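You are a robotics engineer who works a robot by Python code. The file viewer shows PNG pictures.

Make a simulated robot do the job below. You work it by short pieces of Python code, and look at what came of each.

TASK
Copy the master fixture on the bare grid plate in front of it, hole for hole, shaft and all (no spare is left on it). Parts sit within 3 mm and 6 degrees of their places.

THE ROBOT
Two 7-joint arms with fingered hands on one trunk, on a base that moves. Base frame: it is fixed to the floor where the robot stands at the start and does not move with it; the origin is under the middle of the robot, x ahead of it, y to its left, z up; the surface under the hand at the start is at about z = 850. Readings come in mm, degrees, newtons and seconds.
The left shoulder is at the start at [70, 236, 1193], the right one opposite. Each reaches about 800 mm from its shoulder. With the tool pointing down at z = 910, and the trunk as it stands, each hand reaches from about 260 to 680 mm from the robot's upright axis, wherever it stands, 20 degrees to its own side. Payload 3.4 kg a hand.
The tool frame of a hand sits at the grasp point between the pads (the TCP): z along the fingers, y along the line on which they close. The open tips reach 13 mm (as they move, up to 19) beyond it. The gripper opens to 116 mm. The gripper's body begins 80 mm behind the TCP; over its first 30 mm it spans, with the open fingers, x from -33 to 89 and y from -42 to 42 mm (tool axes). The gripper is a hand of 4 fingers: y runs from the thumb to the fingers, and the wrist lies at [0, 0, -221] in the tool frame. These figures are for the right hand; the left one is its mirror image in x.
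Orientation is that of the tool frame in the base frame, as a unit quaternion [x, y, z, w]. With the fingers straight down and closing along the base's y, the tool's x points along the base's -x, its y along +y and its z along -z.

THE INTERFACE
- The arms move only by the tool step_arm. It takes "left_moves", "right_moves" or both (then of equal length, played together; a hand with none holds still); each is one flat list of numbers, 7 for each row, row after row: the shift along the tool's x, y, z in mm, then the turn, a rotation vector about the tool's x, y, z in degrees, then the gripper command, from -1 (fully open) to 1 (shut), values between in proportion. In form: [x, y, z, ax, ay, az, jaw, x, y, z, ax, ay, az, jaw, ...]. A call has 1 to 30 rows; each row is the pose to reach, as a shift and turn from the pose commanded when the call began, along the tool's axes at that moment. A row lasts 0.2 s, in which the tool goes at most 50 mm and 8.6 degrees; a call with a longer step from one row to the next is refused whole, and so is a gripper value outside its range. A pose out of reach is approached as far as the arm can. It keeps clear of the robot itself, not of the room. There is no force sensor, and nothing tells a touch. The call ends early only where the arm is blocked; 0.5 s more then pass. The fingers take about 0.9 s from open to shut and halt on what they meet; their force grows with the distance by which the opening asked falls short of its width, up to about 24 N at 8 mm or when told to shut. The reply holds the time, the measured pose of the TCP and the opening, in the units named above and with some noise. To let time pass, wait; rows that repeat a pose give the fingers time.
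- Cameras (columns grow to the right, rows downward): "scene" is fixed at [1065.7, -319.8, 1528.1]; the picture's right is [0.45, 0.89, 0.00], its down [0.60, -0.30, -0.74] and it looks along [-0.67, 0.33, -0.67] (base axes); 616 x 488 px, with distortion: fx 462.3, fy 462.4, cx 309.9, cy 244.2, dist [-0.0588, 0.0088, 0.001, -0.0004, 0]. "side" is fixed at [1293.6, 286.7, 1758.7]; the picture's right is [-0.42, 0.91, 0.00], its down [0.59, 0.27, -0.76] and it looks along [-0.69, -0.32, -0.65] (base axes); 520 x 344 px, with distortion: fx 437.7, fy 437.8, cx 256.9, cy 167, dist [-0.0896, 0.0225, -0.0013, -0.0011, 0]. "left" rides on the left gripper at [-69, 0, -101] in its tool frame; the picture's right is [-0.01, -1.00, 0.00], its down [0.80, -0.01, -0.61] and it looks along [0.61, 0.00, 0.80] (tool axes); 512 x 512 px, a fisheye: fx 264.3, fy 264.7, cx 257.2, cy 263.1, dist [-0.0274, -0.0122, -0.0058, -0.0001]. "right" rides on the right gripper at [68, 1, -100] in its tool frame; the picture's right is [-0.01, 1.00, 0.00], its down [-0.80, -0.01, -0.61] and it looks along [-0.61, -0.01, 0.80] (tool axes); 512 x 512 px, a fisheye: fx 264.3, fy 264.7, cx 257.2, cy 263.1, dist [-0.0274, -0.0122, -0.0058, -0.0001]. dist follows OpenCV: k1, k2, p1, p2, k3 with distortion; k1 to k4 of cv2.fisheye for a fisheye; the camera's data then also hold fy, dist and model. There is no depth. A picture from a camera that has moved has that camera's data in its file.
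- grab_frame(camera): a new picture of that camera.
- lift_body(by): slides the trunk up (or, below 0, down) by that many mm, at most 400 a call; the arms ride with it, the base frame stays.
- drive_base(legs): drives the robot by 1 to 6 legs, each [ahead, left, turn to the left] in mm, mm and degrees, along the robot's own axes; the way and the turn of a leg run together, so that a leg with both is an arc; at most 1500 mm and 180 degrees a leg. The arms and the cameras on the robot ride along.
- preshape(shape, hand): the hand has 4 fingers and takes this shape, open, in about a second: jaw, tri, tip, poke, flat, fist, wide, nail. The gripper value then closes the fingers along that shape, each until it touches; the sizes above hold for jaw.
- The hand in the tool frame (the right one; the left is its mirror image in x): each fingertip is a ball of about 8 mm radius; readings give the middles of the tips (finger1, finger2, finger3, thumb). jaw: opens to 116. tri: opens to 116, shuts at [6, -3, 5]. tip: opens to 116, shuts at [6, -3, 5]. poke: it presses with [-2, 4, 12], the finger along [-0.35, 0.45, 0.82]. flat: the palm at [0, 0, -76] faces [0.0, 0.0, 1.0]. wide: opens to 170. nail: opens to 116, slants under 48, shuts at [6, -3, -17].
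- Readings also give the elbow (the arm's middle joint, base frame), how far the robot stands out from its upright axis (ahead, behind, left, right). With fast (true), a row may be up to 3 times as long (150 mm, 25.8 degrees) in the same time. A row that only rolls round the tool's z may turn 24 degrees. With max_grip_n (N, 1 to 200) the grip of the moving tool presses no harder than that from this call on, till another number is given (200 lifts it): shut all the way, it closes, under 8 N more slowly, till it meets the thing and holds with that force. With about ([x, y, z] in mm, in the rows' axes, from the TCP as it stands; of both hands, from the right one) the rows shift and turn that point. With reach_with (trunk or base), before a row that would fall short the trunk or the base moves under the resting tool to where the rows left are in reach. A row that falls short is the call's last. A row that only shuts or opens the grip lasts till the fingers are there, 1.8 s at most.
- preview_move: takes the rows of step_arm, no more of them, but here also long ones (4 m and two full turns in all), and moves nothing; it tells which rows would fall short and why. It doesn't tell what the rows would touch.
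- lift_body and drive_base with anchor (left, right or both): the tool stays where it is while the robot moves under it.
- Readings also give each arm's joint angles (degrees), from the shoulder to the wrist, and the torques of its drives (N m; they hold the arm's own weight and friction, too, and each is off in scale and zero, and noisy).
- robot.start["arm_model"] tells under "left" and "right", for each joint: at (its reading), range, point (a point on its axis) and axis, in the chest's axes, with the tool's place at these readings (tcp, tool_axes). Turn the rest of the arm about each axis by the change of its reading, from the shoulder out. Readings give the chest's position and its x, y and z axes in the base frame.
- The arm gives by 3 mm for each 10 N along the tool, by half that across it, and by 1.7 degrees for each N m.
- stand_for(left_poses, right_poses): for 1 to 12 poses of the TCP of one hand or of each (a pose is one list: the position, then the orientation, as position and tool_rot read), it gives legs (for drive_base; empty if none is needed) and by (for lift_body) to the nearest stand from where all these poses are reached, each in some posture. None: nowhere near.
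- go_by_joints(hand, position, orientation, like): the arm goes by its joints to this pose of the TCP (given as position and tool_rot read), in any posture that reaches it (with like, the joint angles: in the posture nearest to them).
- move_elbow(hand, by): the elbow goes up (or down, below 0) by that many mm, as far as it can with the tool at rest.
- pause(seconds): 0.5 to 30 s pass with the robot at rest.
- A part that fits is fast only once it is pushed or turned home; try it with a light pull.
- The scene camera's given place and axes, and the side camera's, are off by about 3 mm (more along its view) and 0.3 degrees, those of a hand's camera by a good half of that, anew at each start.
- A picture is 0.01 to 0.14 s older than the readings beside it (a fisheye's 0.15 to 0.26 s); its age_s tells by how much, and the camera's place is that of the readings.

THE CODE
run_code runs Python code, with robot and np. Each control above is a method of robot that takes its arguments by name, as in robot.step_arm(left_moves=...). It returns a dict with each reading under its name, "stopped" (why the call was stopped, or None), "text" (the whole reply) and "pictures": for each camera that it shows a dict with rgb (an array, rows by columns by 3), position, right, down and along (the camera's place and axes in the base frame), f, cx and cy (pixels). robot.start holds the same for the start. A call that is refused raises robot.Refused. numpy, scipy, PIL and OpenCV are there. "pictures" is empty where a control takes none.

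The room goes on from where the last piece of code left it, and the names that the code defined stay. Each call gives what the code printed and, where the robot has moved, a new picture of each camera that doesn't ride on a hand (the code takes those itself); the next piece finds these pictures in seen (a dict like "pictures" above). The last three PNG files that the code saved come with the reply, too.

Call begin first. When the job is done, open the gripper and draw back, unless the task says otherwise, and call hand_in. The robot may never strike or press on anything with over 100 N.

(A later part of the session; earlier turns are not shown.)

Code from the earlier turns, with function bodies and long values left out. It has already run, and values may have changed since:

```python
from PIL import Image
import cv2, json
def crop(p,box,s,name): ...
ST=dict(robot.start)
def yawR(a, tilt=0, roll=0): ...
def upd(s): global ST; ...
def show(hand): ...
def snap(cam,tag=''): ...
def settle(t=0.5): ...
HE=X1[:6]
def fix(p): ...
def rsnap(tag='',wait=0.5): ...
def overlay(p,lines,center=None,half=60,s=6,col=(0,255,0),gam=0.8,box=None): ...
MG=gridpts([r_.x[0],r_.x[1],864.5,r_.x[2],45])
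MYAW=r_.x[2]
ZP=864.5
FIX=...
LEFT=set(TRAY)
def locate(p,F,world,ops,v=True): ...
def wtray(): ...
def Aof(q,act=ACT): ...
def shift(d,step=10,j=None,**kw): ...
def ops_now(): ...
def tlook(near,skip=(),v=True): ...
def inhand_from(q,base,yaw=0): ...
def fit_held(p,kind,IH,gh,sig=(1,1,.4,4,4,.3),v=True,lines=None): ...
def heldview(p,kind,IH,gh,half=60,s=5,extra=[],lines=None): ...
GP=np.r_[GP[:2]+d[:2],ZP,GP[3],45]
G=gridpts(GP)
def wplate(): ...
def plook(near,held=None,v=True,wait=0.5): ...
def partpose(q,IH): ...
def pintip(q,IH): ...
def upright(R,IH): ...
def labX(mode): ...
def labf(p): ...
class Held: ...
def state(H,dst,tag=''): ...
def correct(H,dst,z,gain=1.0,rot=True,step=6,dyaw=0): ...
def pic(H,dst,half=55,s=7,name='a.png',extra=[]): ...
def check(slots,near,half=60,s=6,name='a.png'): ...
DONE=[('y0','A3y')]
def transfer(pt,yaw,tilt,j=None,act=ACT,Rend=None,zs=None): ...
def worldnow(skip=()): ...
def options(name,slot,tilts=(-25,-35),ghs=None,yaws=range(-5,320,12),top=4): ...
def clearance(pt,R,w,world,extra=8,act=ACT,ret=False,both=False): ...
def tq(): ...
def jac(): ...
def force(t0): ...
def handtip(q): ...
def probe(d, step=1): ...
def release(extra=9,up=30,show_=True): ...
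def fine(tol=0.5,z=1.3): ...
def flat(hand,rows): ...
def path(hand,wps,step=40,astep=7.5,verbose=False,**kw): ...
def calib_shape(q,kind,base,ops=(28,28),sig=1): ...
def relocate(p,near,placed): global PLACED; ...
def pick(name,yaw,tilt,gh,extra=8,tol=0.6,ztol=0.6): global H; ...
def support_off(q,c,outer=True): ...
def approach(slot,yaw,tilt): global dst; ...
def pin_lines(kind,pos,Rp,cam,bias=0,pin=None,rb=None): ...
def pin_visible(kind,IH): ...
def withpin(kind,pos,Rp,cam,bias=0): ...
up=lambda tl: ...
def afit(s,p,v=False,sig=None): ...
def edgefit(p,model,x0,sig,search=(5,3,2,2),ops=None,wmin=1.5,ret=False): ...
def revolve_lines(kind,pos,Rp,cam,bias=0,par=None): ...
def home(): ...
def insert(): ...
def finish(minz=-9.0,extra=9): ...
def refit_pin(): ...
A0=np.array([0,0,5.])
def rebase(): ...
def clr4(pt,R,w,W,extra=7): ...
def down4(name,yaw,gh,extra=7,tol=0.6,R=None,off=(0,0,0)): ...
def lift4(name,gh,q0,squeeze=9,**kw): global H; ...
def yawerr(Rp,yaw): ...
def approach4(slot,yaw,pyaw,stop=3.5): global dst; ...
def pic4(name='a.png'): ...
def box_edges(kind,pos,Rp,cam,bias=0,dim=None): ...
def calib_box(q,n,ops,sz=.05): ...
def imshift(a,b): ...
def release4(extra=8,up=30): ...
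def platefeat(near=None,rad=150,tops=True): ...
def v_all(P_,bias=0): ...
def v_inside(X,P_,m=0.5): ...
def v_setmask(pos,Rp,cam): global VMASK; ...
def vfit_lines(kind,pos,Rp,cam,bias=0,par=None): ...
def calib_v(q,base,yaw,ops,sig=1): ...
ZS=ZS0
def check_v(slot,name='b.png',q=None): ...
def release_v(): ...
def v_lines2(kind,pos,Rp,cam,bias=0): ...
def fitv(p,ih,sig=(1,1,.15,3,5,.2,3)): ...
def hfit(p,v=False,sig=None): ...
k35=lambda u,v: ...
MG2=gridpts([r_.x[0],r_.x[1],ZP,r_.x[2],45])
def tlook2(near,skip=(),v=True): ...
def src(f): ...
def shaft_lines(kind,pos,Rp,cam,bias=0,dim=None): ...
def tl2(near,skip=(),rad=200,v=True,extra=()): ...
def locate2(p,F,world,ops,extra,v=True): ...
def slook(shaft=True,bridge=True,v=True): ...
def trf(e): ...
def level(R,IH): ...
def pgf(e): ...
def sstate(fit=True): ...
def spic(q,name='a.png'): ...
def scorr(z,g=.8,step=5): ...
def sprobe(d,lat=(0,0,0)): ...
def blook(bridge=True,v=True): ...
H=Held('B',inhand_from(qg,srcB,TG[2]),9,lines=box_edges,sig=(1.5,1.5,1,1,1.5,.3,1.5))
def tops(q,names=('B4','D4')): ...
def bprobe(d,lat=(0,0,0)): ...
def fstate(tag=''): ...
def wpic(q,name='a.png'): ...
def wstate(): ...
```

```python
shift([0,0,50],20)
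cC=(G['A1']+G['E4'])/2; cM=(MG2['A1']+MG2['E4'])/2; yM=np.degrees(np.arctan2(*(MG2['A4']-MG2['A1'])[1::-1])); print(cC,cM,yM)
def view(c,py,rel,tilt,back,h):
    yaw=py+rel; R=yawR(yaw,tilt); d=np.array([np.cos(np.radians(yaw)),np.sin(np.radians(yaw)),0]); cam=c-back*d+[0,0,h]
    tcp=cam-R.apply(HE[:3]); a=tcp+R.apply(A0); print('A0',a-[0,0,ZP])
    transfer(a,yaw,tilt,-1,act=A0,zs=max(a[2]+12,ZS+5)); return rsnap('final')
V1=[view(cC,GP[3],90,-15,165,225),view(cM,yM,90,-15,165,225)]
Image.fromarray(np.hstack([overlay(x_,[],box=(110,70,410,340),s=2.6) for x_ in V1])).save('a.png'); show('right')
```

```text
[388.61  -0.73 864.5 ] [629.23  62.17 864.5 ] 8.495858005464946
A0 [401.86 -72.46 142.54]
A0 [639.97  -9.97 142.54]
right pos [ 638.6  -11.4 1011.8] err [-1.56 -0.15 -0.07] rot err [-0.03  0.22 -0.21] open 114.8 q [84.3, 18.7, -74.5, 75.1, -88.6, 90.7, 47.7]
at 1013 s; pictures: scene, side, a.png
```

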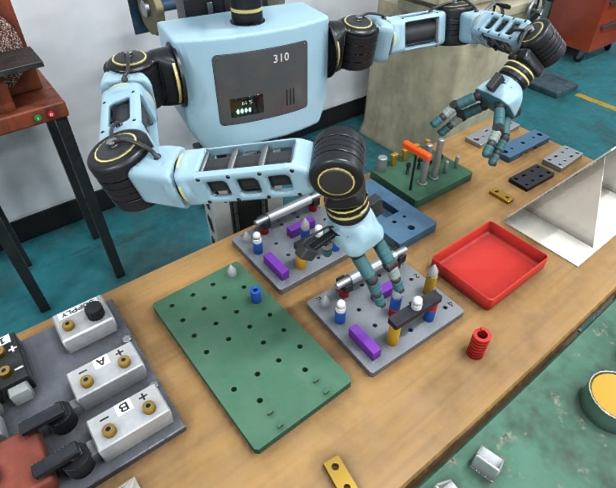

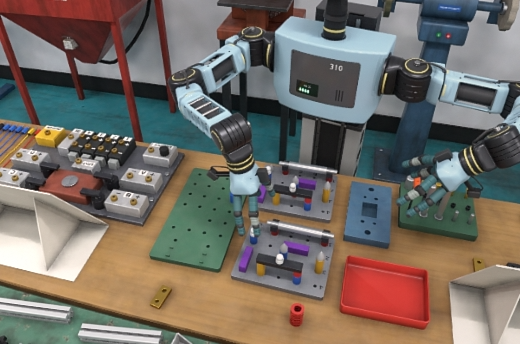

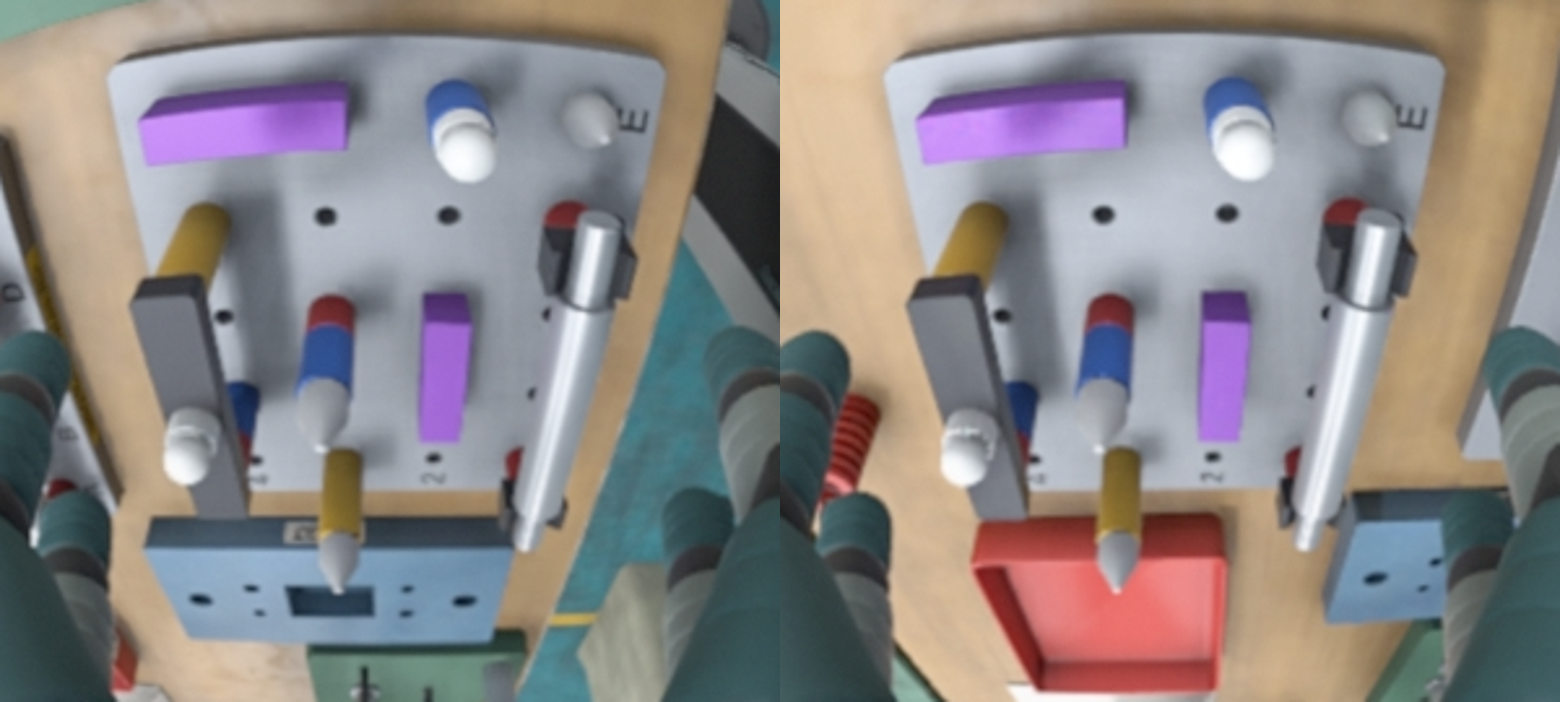

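```python
V2=[view(cM,yM,180,-12,150,228),view(cC,GP[3],180,-12,150,228)][::-1]
Image.fromarray(np.hstack([overlay(x_,[],box=(110,70,410,340),s=2.6) for x_ in V2])).save('a.png'); show('right')
def blend(V,box=(140,80,380,310)):
    A,B=[cv2.cvtColor(v['rgb'],cv2.COLOR_RGB2GRAY).astype(np.float32) for v in V]
    m=np.zeros(A.shape,np.uint8); m[100:260,170:350]=255
    W=np.eye(2,3,dtype=np.float32); _,W=cv2.findTransformECC(A,B,W,cv2.MOTION_EUCLIDEAN,(3,200,1e-6),m,3); print(W)
    Bw=cv2.warpAffine(B,W,(512,512),flags=cv2.INTER_CUBIC+cv2.WARP_INVERSE_MAP); Bw*=A[m>0].mean()/Bw[m>0].mean()
    im=np.clip(np.dstack([A,Bw,Bw]),0,255).astype(np.uint8); return overlay({'rgb':im},[],box=box,s=3.2)
Image.fromarray(np.hstack([blend(V1),blend(V2)])).save('b.png')
```

```text
A0 [690.93  71.35 140.83]
Traceback (most recent call last):
  File "code156", line 1, in <module>
    V2=[view(cM,yM,180,-12,150,228),view(cC,GP[3],180,-12,150,228)][::-1]
        ~~~~^^^^^^^^^^^^^^^^^^^^^^^
  File "code155", line 6, in view
    transfer(a,yaw,tilt,-1,act=A0,zs=max(a[2]+12,ZS+5)); return rsnap('final')
    ~~~~~~~~^^^^^^^^^^^^^^^^^^^^^^^^^^^^^^^^^^^^^^^^^^^
  File "code44", line 16, in transfer
    if 'every row' not in t: raise RuntimeError(t)
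                             ^^^^^^^^^^^^^^^^^^^^^
RuntimeError: right hand would fall short: row 8, 9, 10, 11, 12, 13, 14, 15, 16 (row 8: the arm is stretched; short by 6.0 mm and 4.0 degrees; no clear posture reaches the last pose from here; it does with the base 200.0 mm ahead and 0.0 to the left; it does with the tool turned by [24.0, -18.0, -4.0] degrees about the base axes; with reach_with the robot looks for a place from which the rows are in reach)
right fingertips at the last pose, as now bent (base frame): [[719.0, 9.0, 1001.0], [682.0, 4.0, 1009.0], [663.0, 134.0, 1009.0], [700.0, 140.0, 1002.0]]
at 1013 s; pictures: scene, side
```

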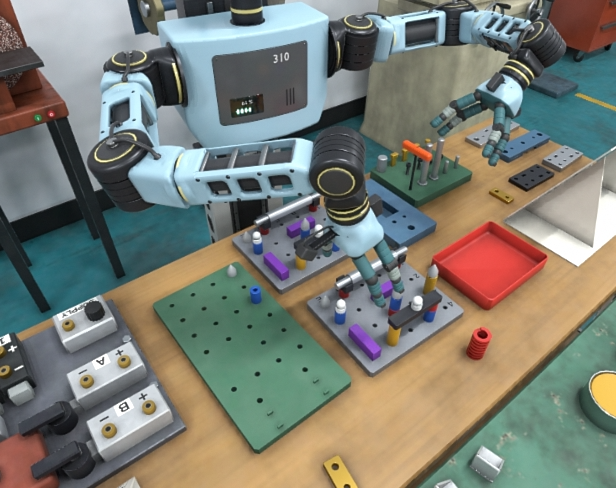

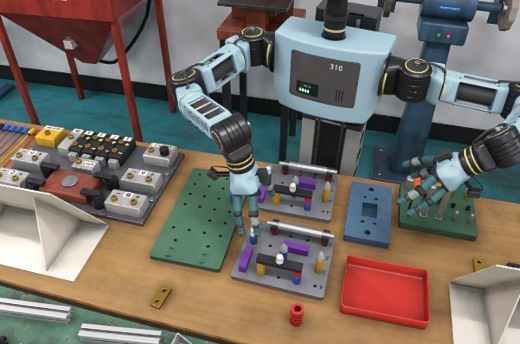

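```python
def blend(V,box=(140,80,380,310)):
    A,B=[cv2.cvtColor(v['rgb'],cv2.COLOR_RGB2GRAY).astype(np.float32) for v in V]
    m=np.zeros(A.shape,np.uint8); m[120:240,190:330]=255
    W=np.eye(2,3,dtype=np.float32); _,W=cv2.findTransformECC(A,B,W,cv2.MOTION_EUCLIDEAN,(3,200,1e-6),m,3); print(W)
    Bw=cv2.warpAffine(B,W,(512,512),flags=cv2.INTER_CUBIC+cv2.WARP_INVERSE_MAP); Bw*=A[m>0].mean()/Bw[m>0].mean()
    im=np.clip(np.dstack([A,Bw,Bw]),0,255).astype(np.uint8); return overlay({'rgb':im},[],box=box,s=3.2)
V2=[view(cM,yM,135,-10,160,230),view(cC,GP[3],135,-10,160,230)][::-1]
Image.fromarray(np.hstack([overlay(x_,[],box=(110,70,410,340),s=2.6) for x_ in V2])).save('a.png'); show('right')
Image.fromarray(np.hstack([blend(V1),blend(V2)])).save('b.png')
```

```text
A0 [689.88  17.25 139.83]
Traceback (most recent call last):
  File "code157", line 7, in <module>
    V2=[view(cM,yM,135,-10,160,230),view(cC,GP[3],135,-10,160,230)][::-1]
        ~~~~^^^^^^^^^^^^^^^^^^^^^^^
  File "code155", line 6, in view
    transfer(a,yaw,tilt,-1,act=A0,zs=max(a[2]+12,ZS+5)); return rsnap('final')
    ~~~~~~~~^^^^^^^^^^^^^^^^^^^^^^^^^^^^^^^^^^^^^^^^^^^
  File "code44", line 16, in transfer
    if 'every row' not in t: raise RuntimeError(t)
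                             ^^^^^^^^^^^^^^^^^^^^^
RuntimeError: right hand would fall short: row 7, 8, 9, 10 (row 7: the arm is stretched; short by 5.0 mm and 3.0 degrees; no clear posture reaches the last pose from here; it does with the base 100.0 mm ahead and 0.0 to the left; it does with the tool turned by [12.0, -9.0, -3.0] degrees about the base axes; with reach_with the robot looks for a place from which the rows are in reach)
right fingertips at the last pose, as now bent (base frame): [[666.0, -46.0, 1001.0], [636.0, -24.0, 1007.0], [714.0, 82.0, 1007.0], [744.0, 60.0, 1002.0]]
at 1013 s; pictures: scene, side
```

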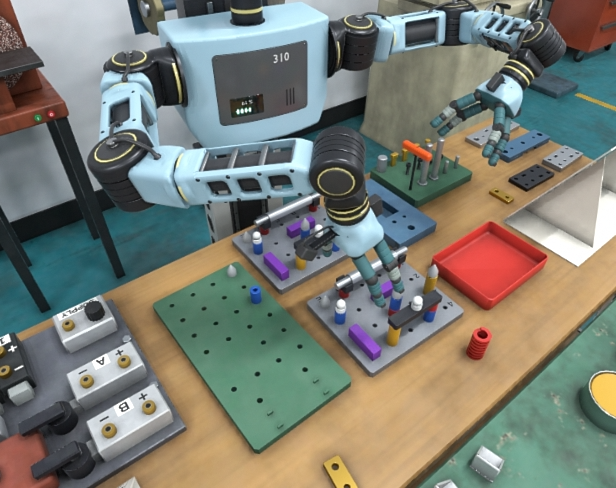

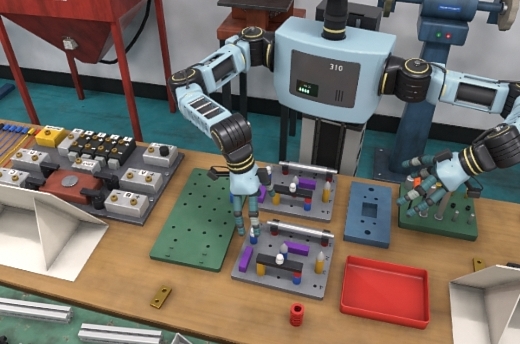

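```python
vm=view(cM,yM,45,-10,160,235)
upd(robot.drive_base(legs=[[-100,0,0]])); rebase(); BX=10; print(ST['chest position'],ST['right_position'])
vc=view(cC,GP[3],45,-10,160,235); V2=[vc,vm]
Image.fromarray(np.hstack([overlay(x_,[],box=(110,70,410,340),s=2.6) for x_ in V2])).save('a.png'); show('right')
Image.fromarray(np.hstack([blend(V1),blend(V2)])).save('b.png')
```

```text
A0 [584.3    1.52 144.83]
[17.6, 1.0, 1187.4] [485.1, 2.8, 1013.7]
A0 [345.82 -62.91 144.83]
right pos [ 345.8  -65.6 1015.7] err [ 0.47 -1.97  1.45] rot err [-0.26  0.15 -0.25] open 114.8 q [83.1, 41.4, -73.7, 134.3, -91.5, 94.1, 126.7]
[[ 1.    0.01 -2.19]
 [-0.01  1.    1.5 ]]
[[ 1.    0.   -2.66]
 [-0.    1.   -0.92]]
at 1021 s; pictures: scene, side, a.png, b.png
```

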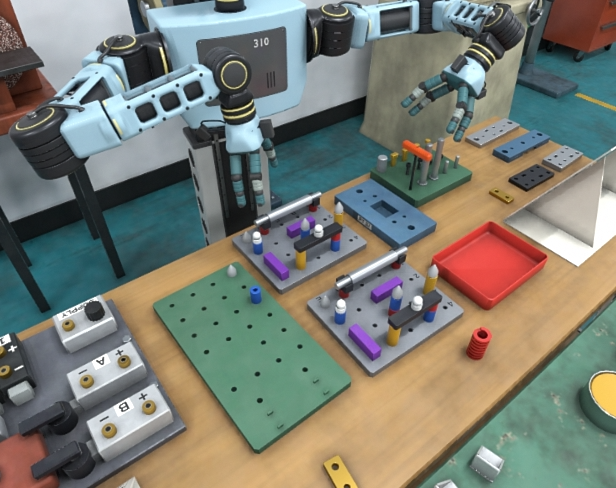

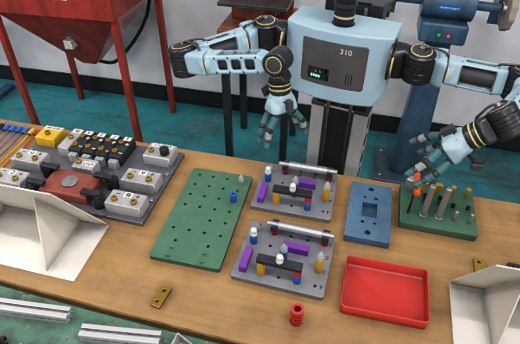

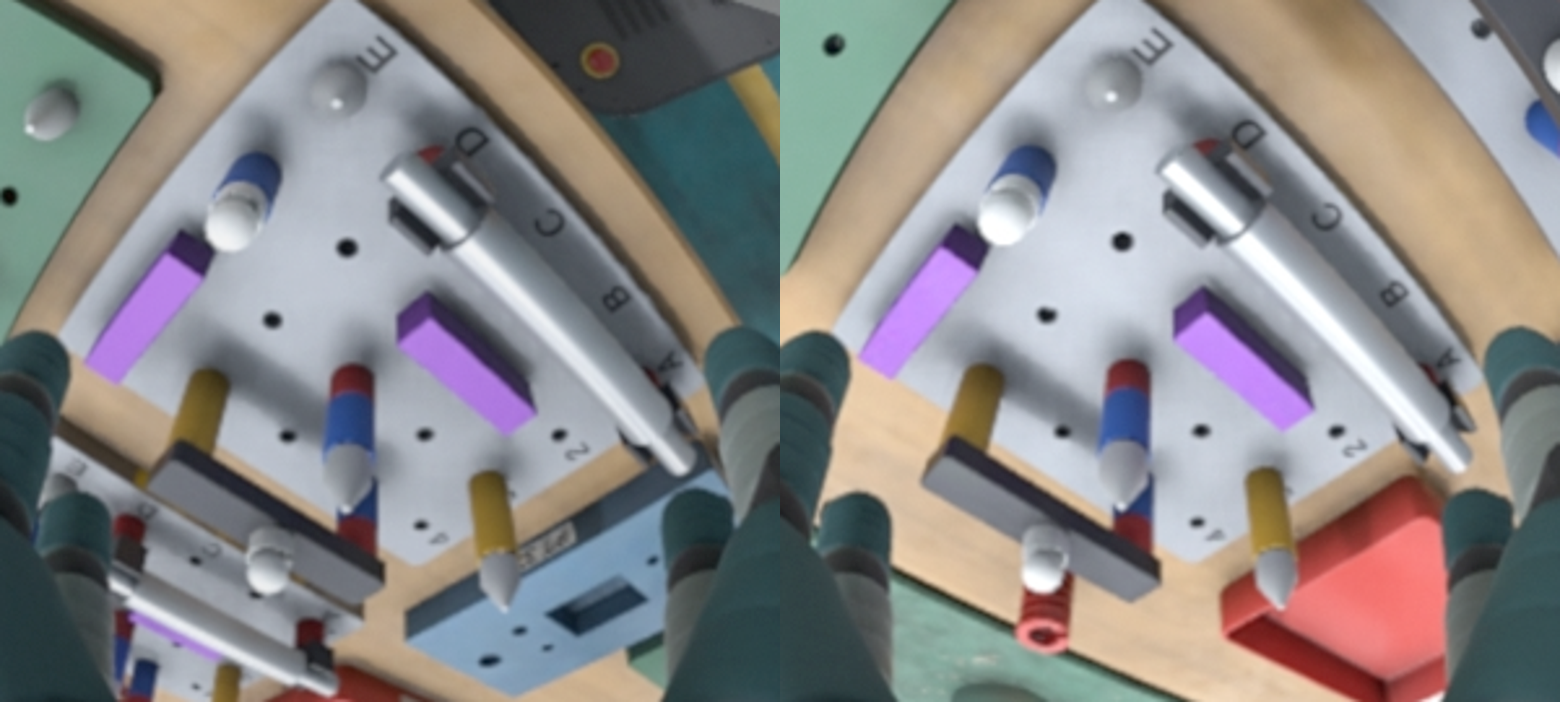

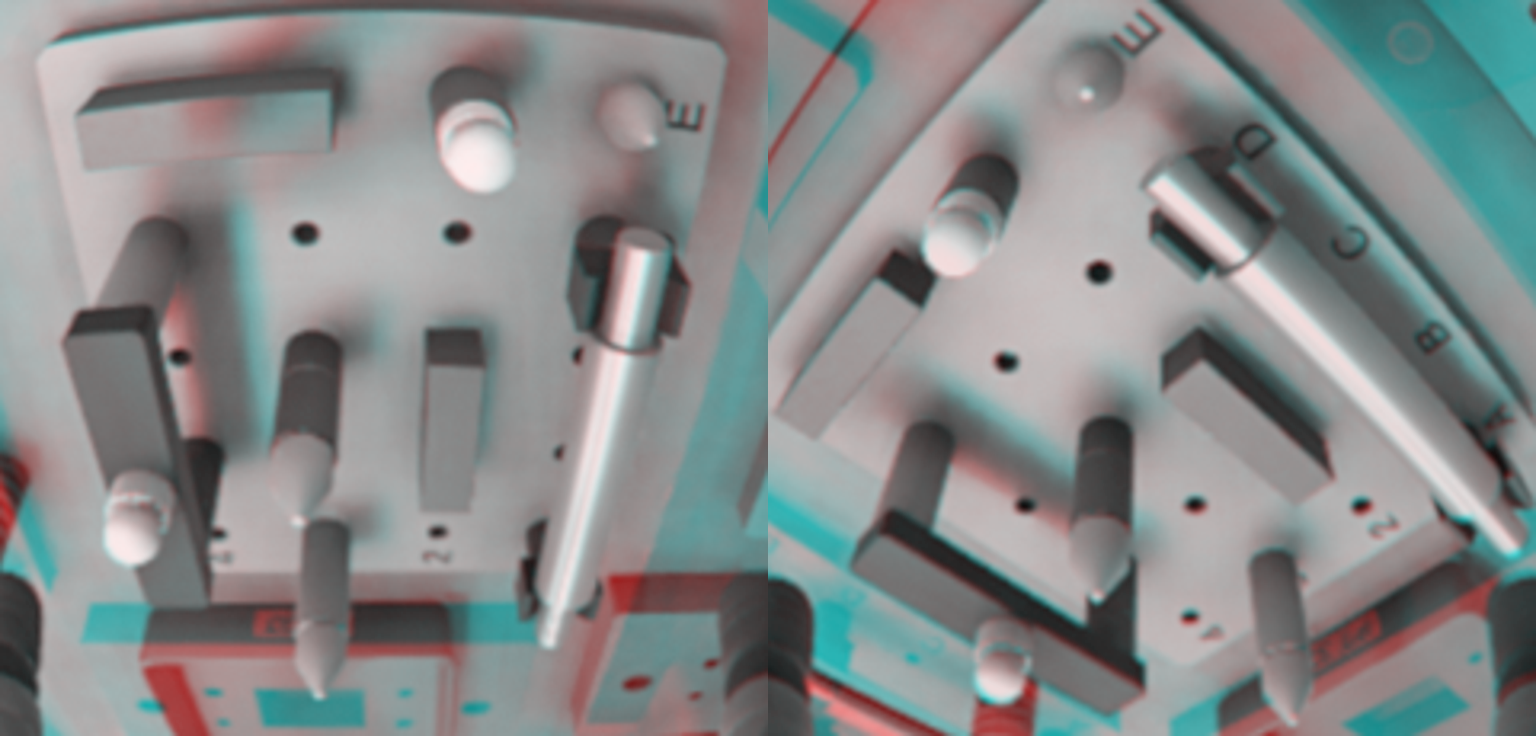

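```python
transfer(np.array([350,-230,1060]),90,0,-1,act=A0,zs=1072); settle(2.0); show('right'); show('left')
ps=snap('scene'); p0=robot.start['pictures']['scene']
Image.fromarray(np.hstack([p0['rgb'],ps['rgb']])).resize((1540,610),Image.BICUBIC).save('a.png')
pd_=snap('side'); p1=robot.start['pictures']['side']
Image.fromarray(np.hstack([p1['rgb'],pd_['rgb']])).resize((1560,516),Image.BICUBIC).save('b.png')
crop(ps,(220,180,480,385),5.5,'c.png')
```

```text
right pos [ 349.1 -231.4 1065.3] err [-0.9 -1.4  0.3] rot err [ 0.    0.16 -0.08] open 114.8 q [81.0, 69.0, -58.8, 133.6, -76.2, 108.5, 66.2]
left pos [ 400.9  300.6 1092. ] err [-1.3 -0.5  2.1] rot err [ 0.01 -0.15  0.06] open 115.9 q [79.4, 94.6, -69.2, 110.3, -44.0, 81.9, 21.6]
at 1025 s; pictures: scene, side, a.png, b.png, c.png
```

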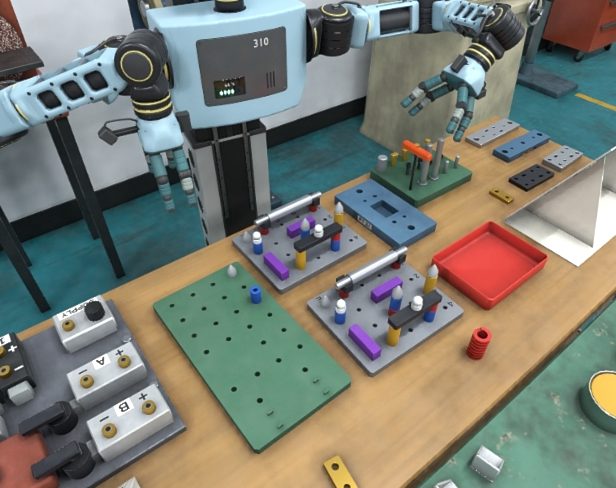

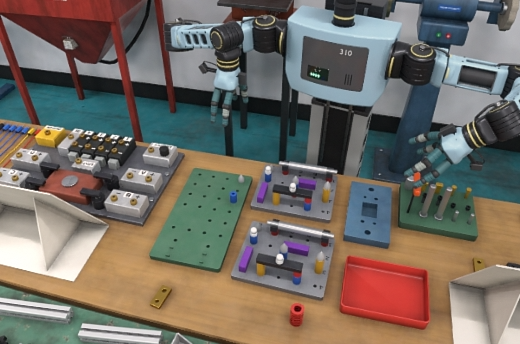

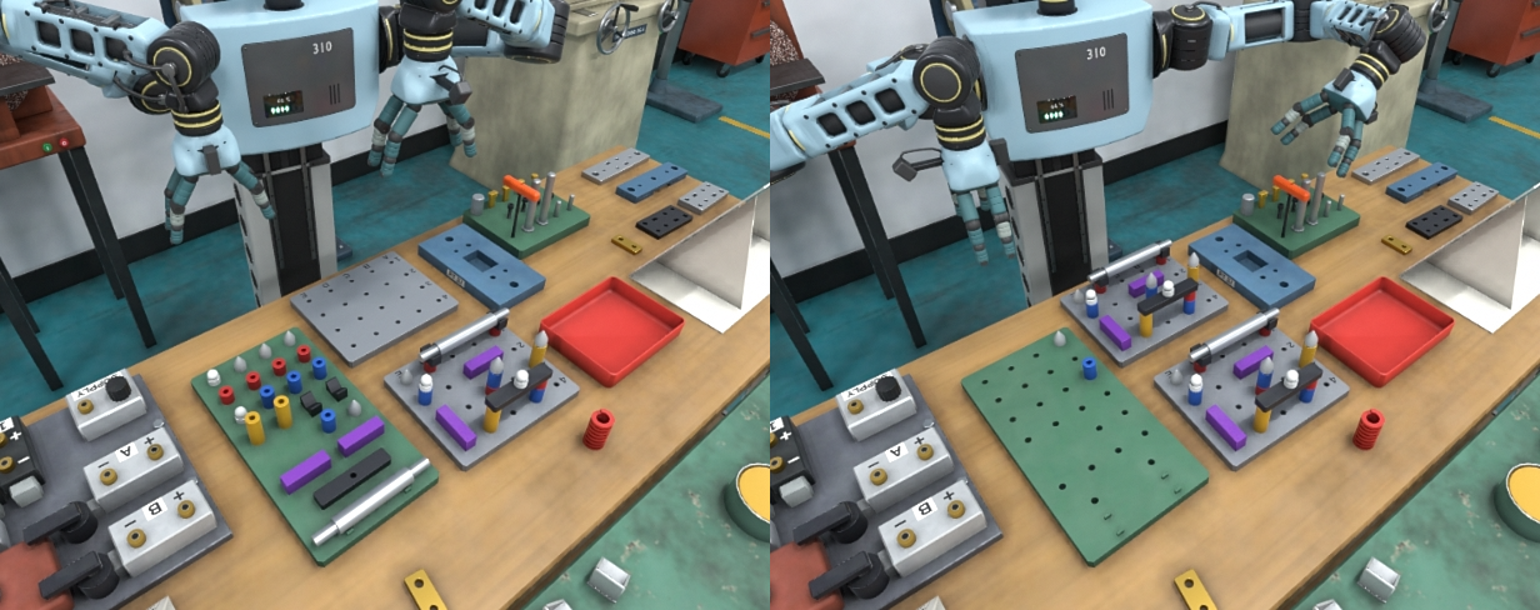

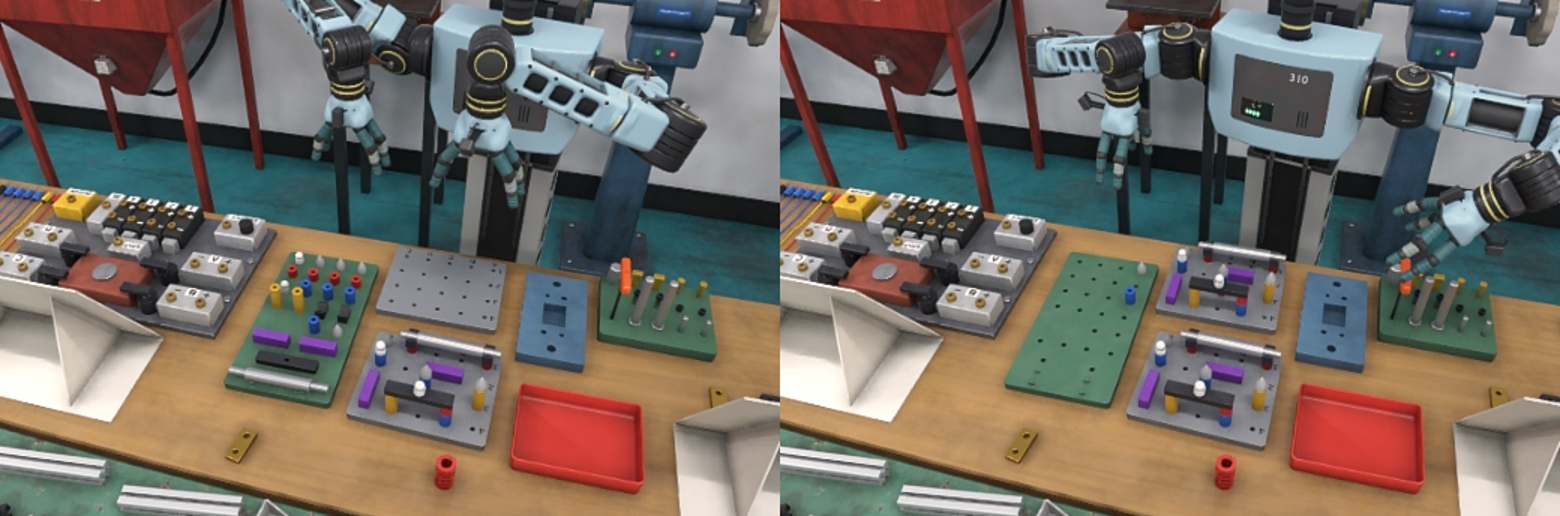

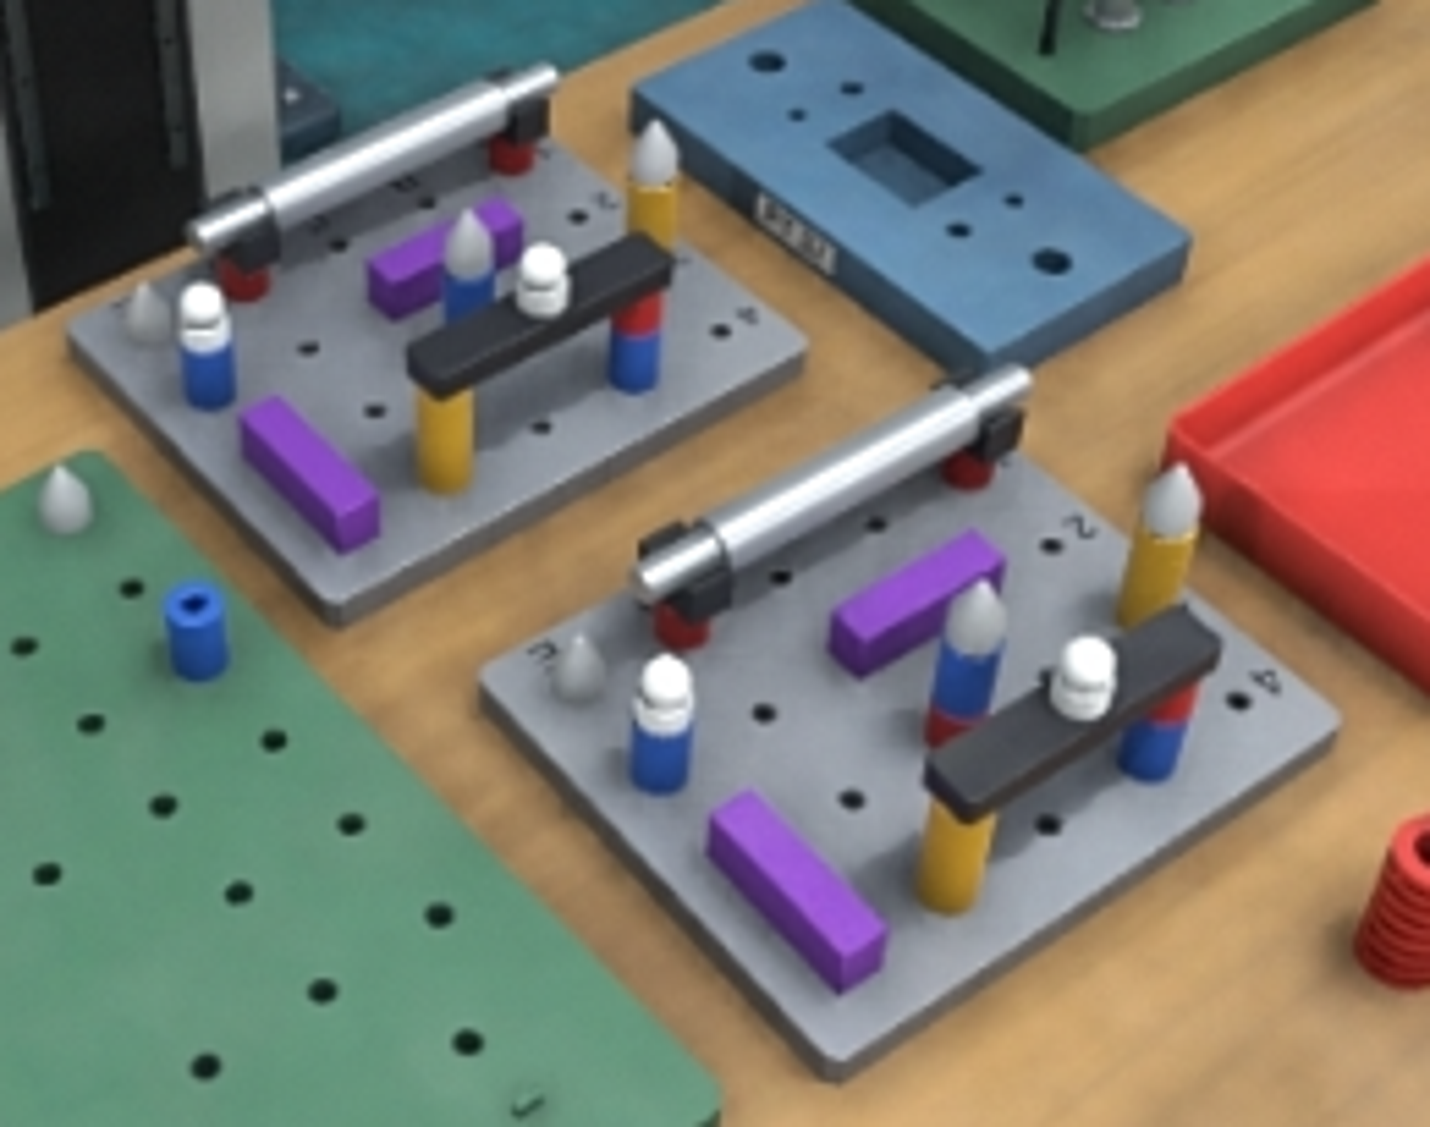

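Request:
hand_in()

```text
Handed in.
```

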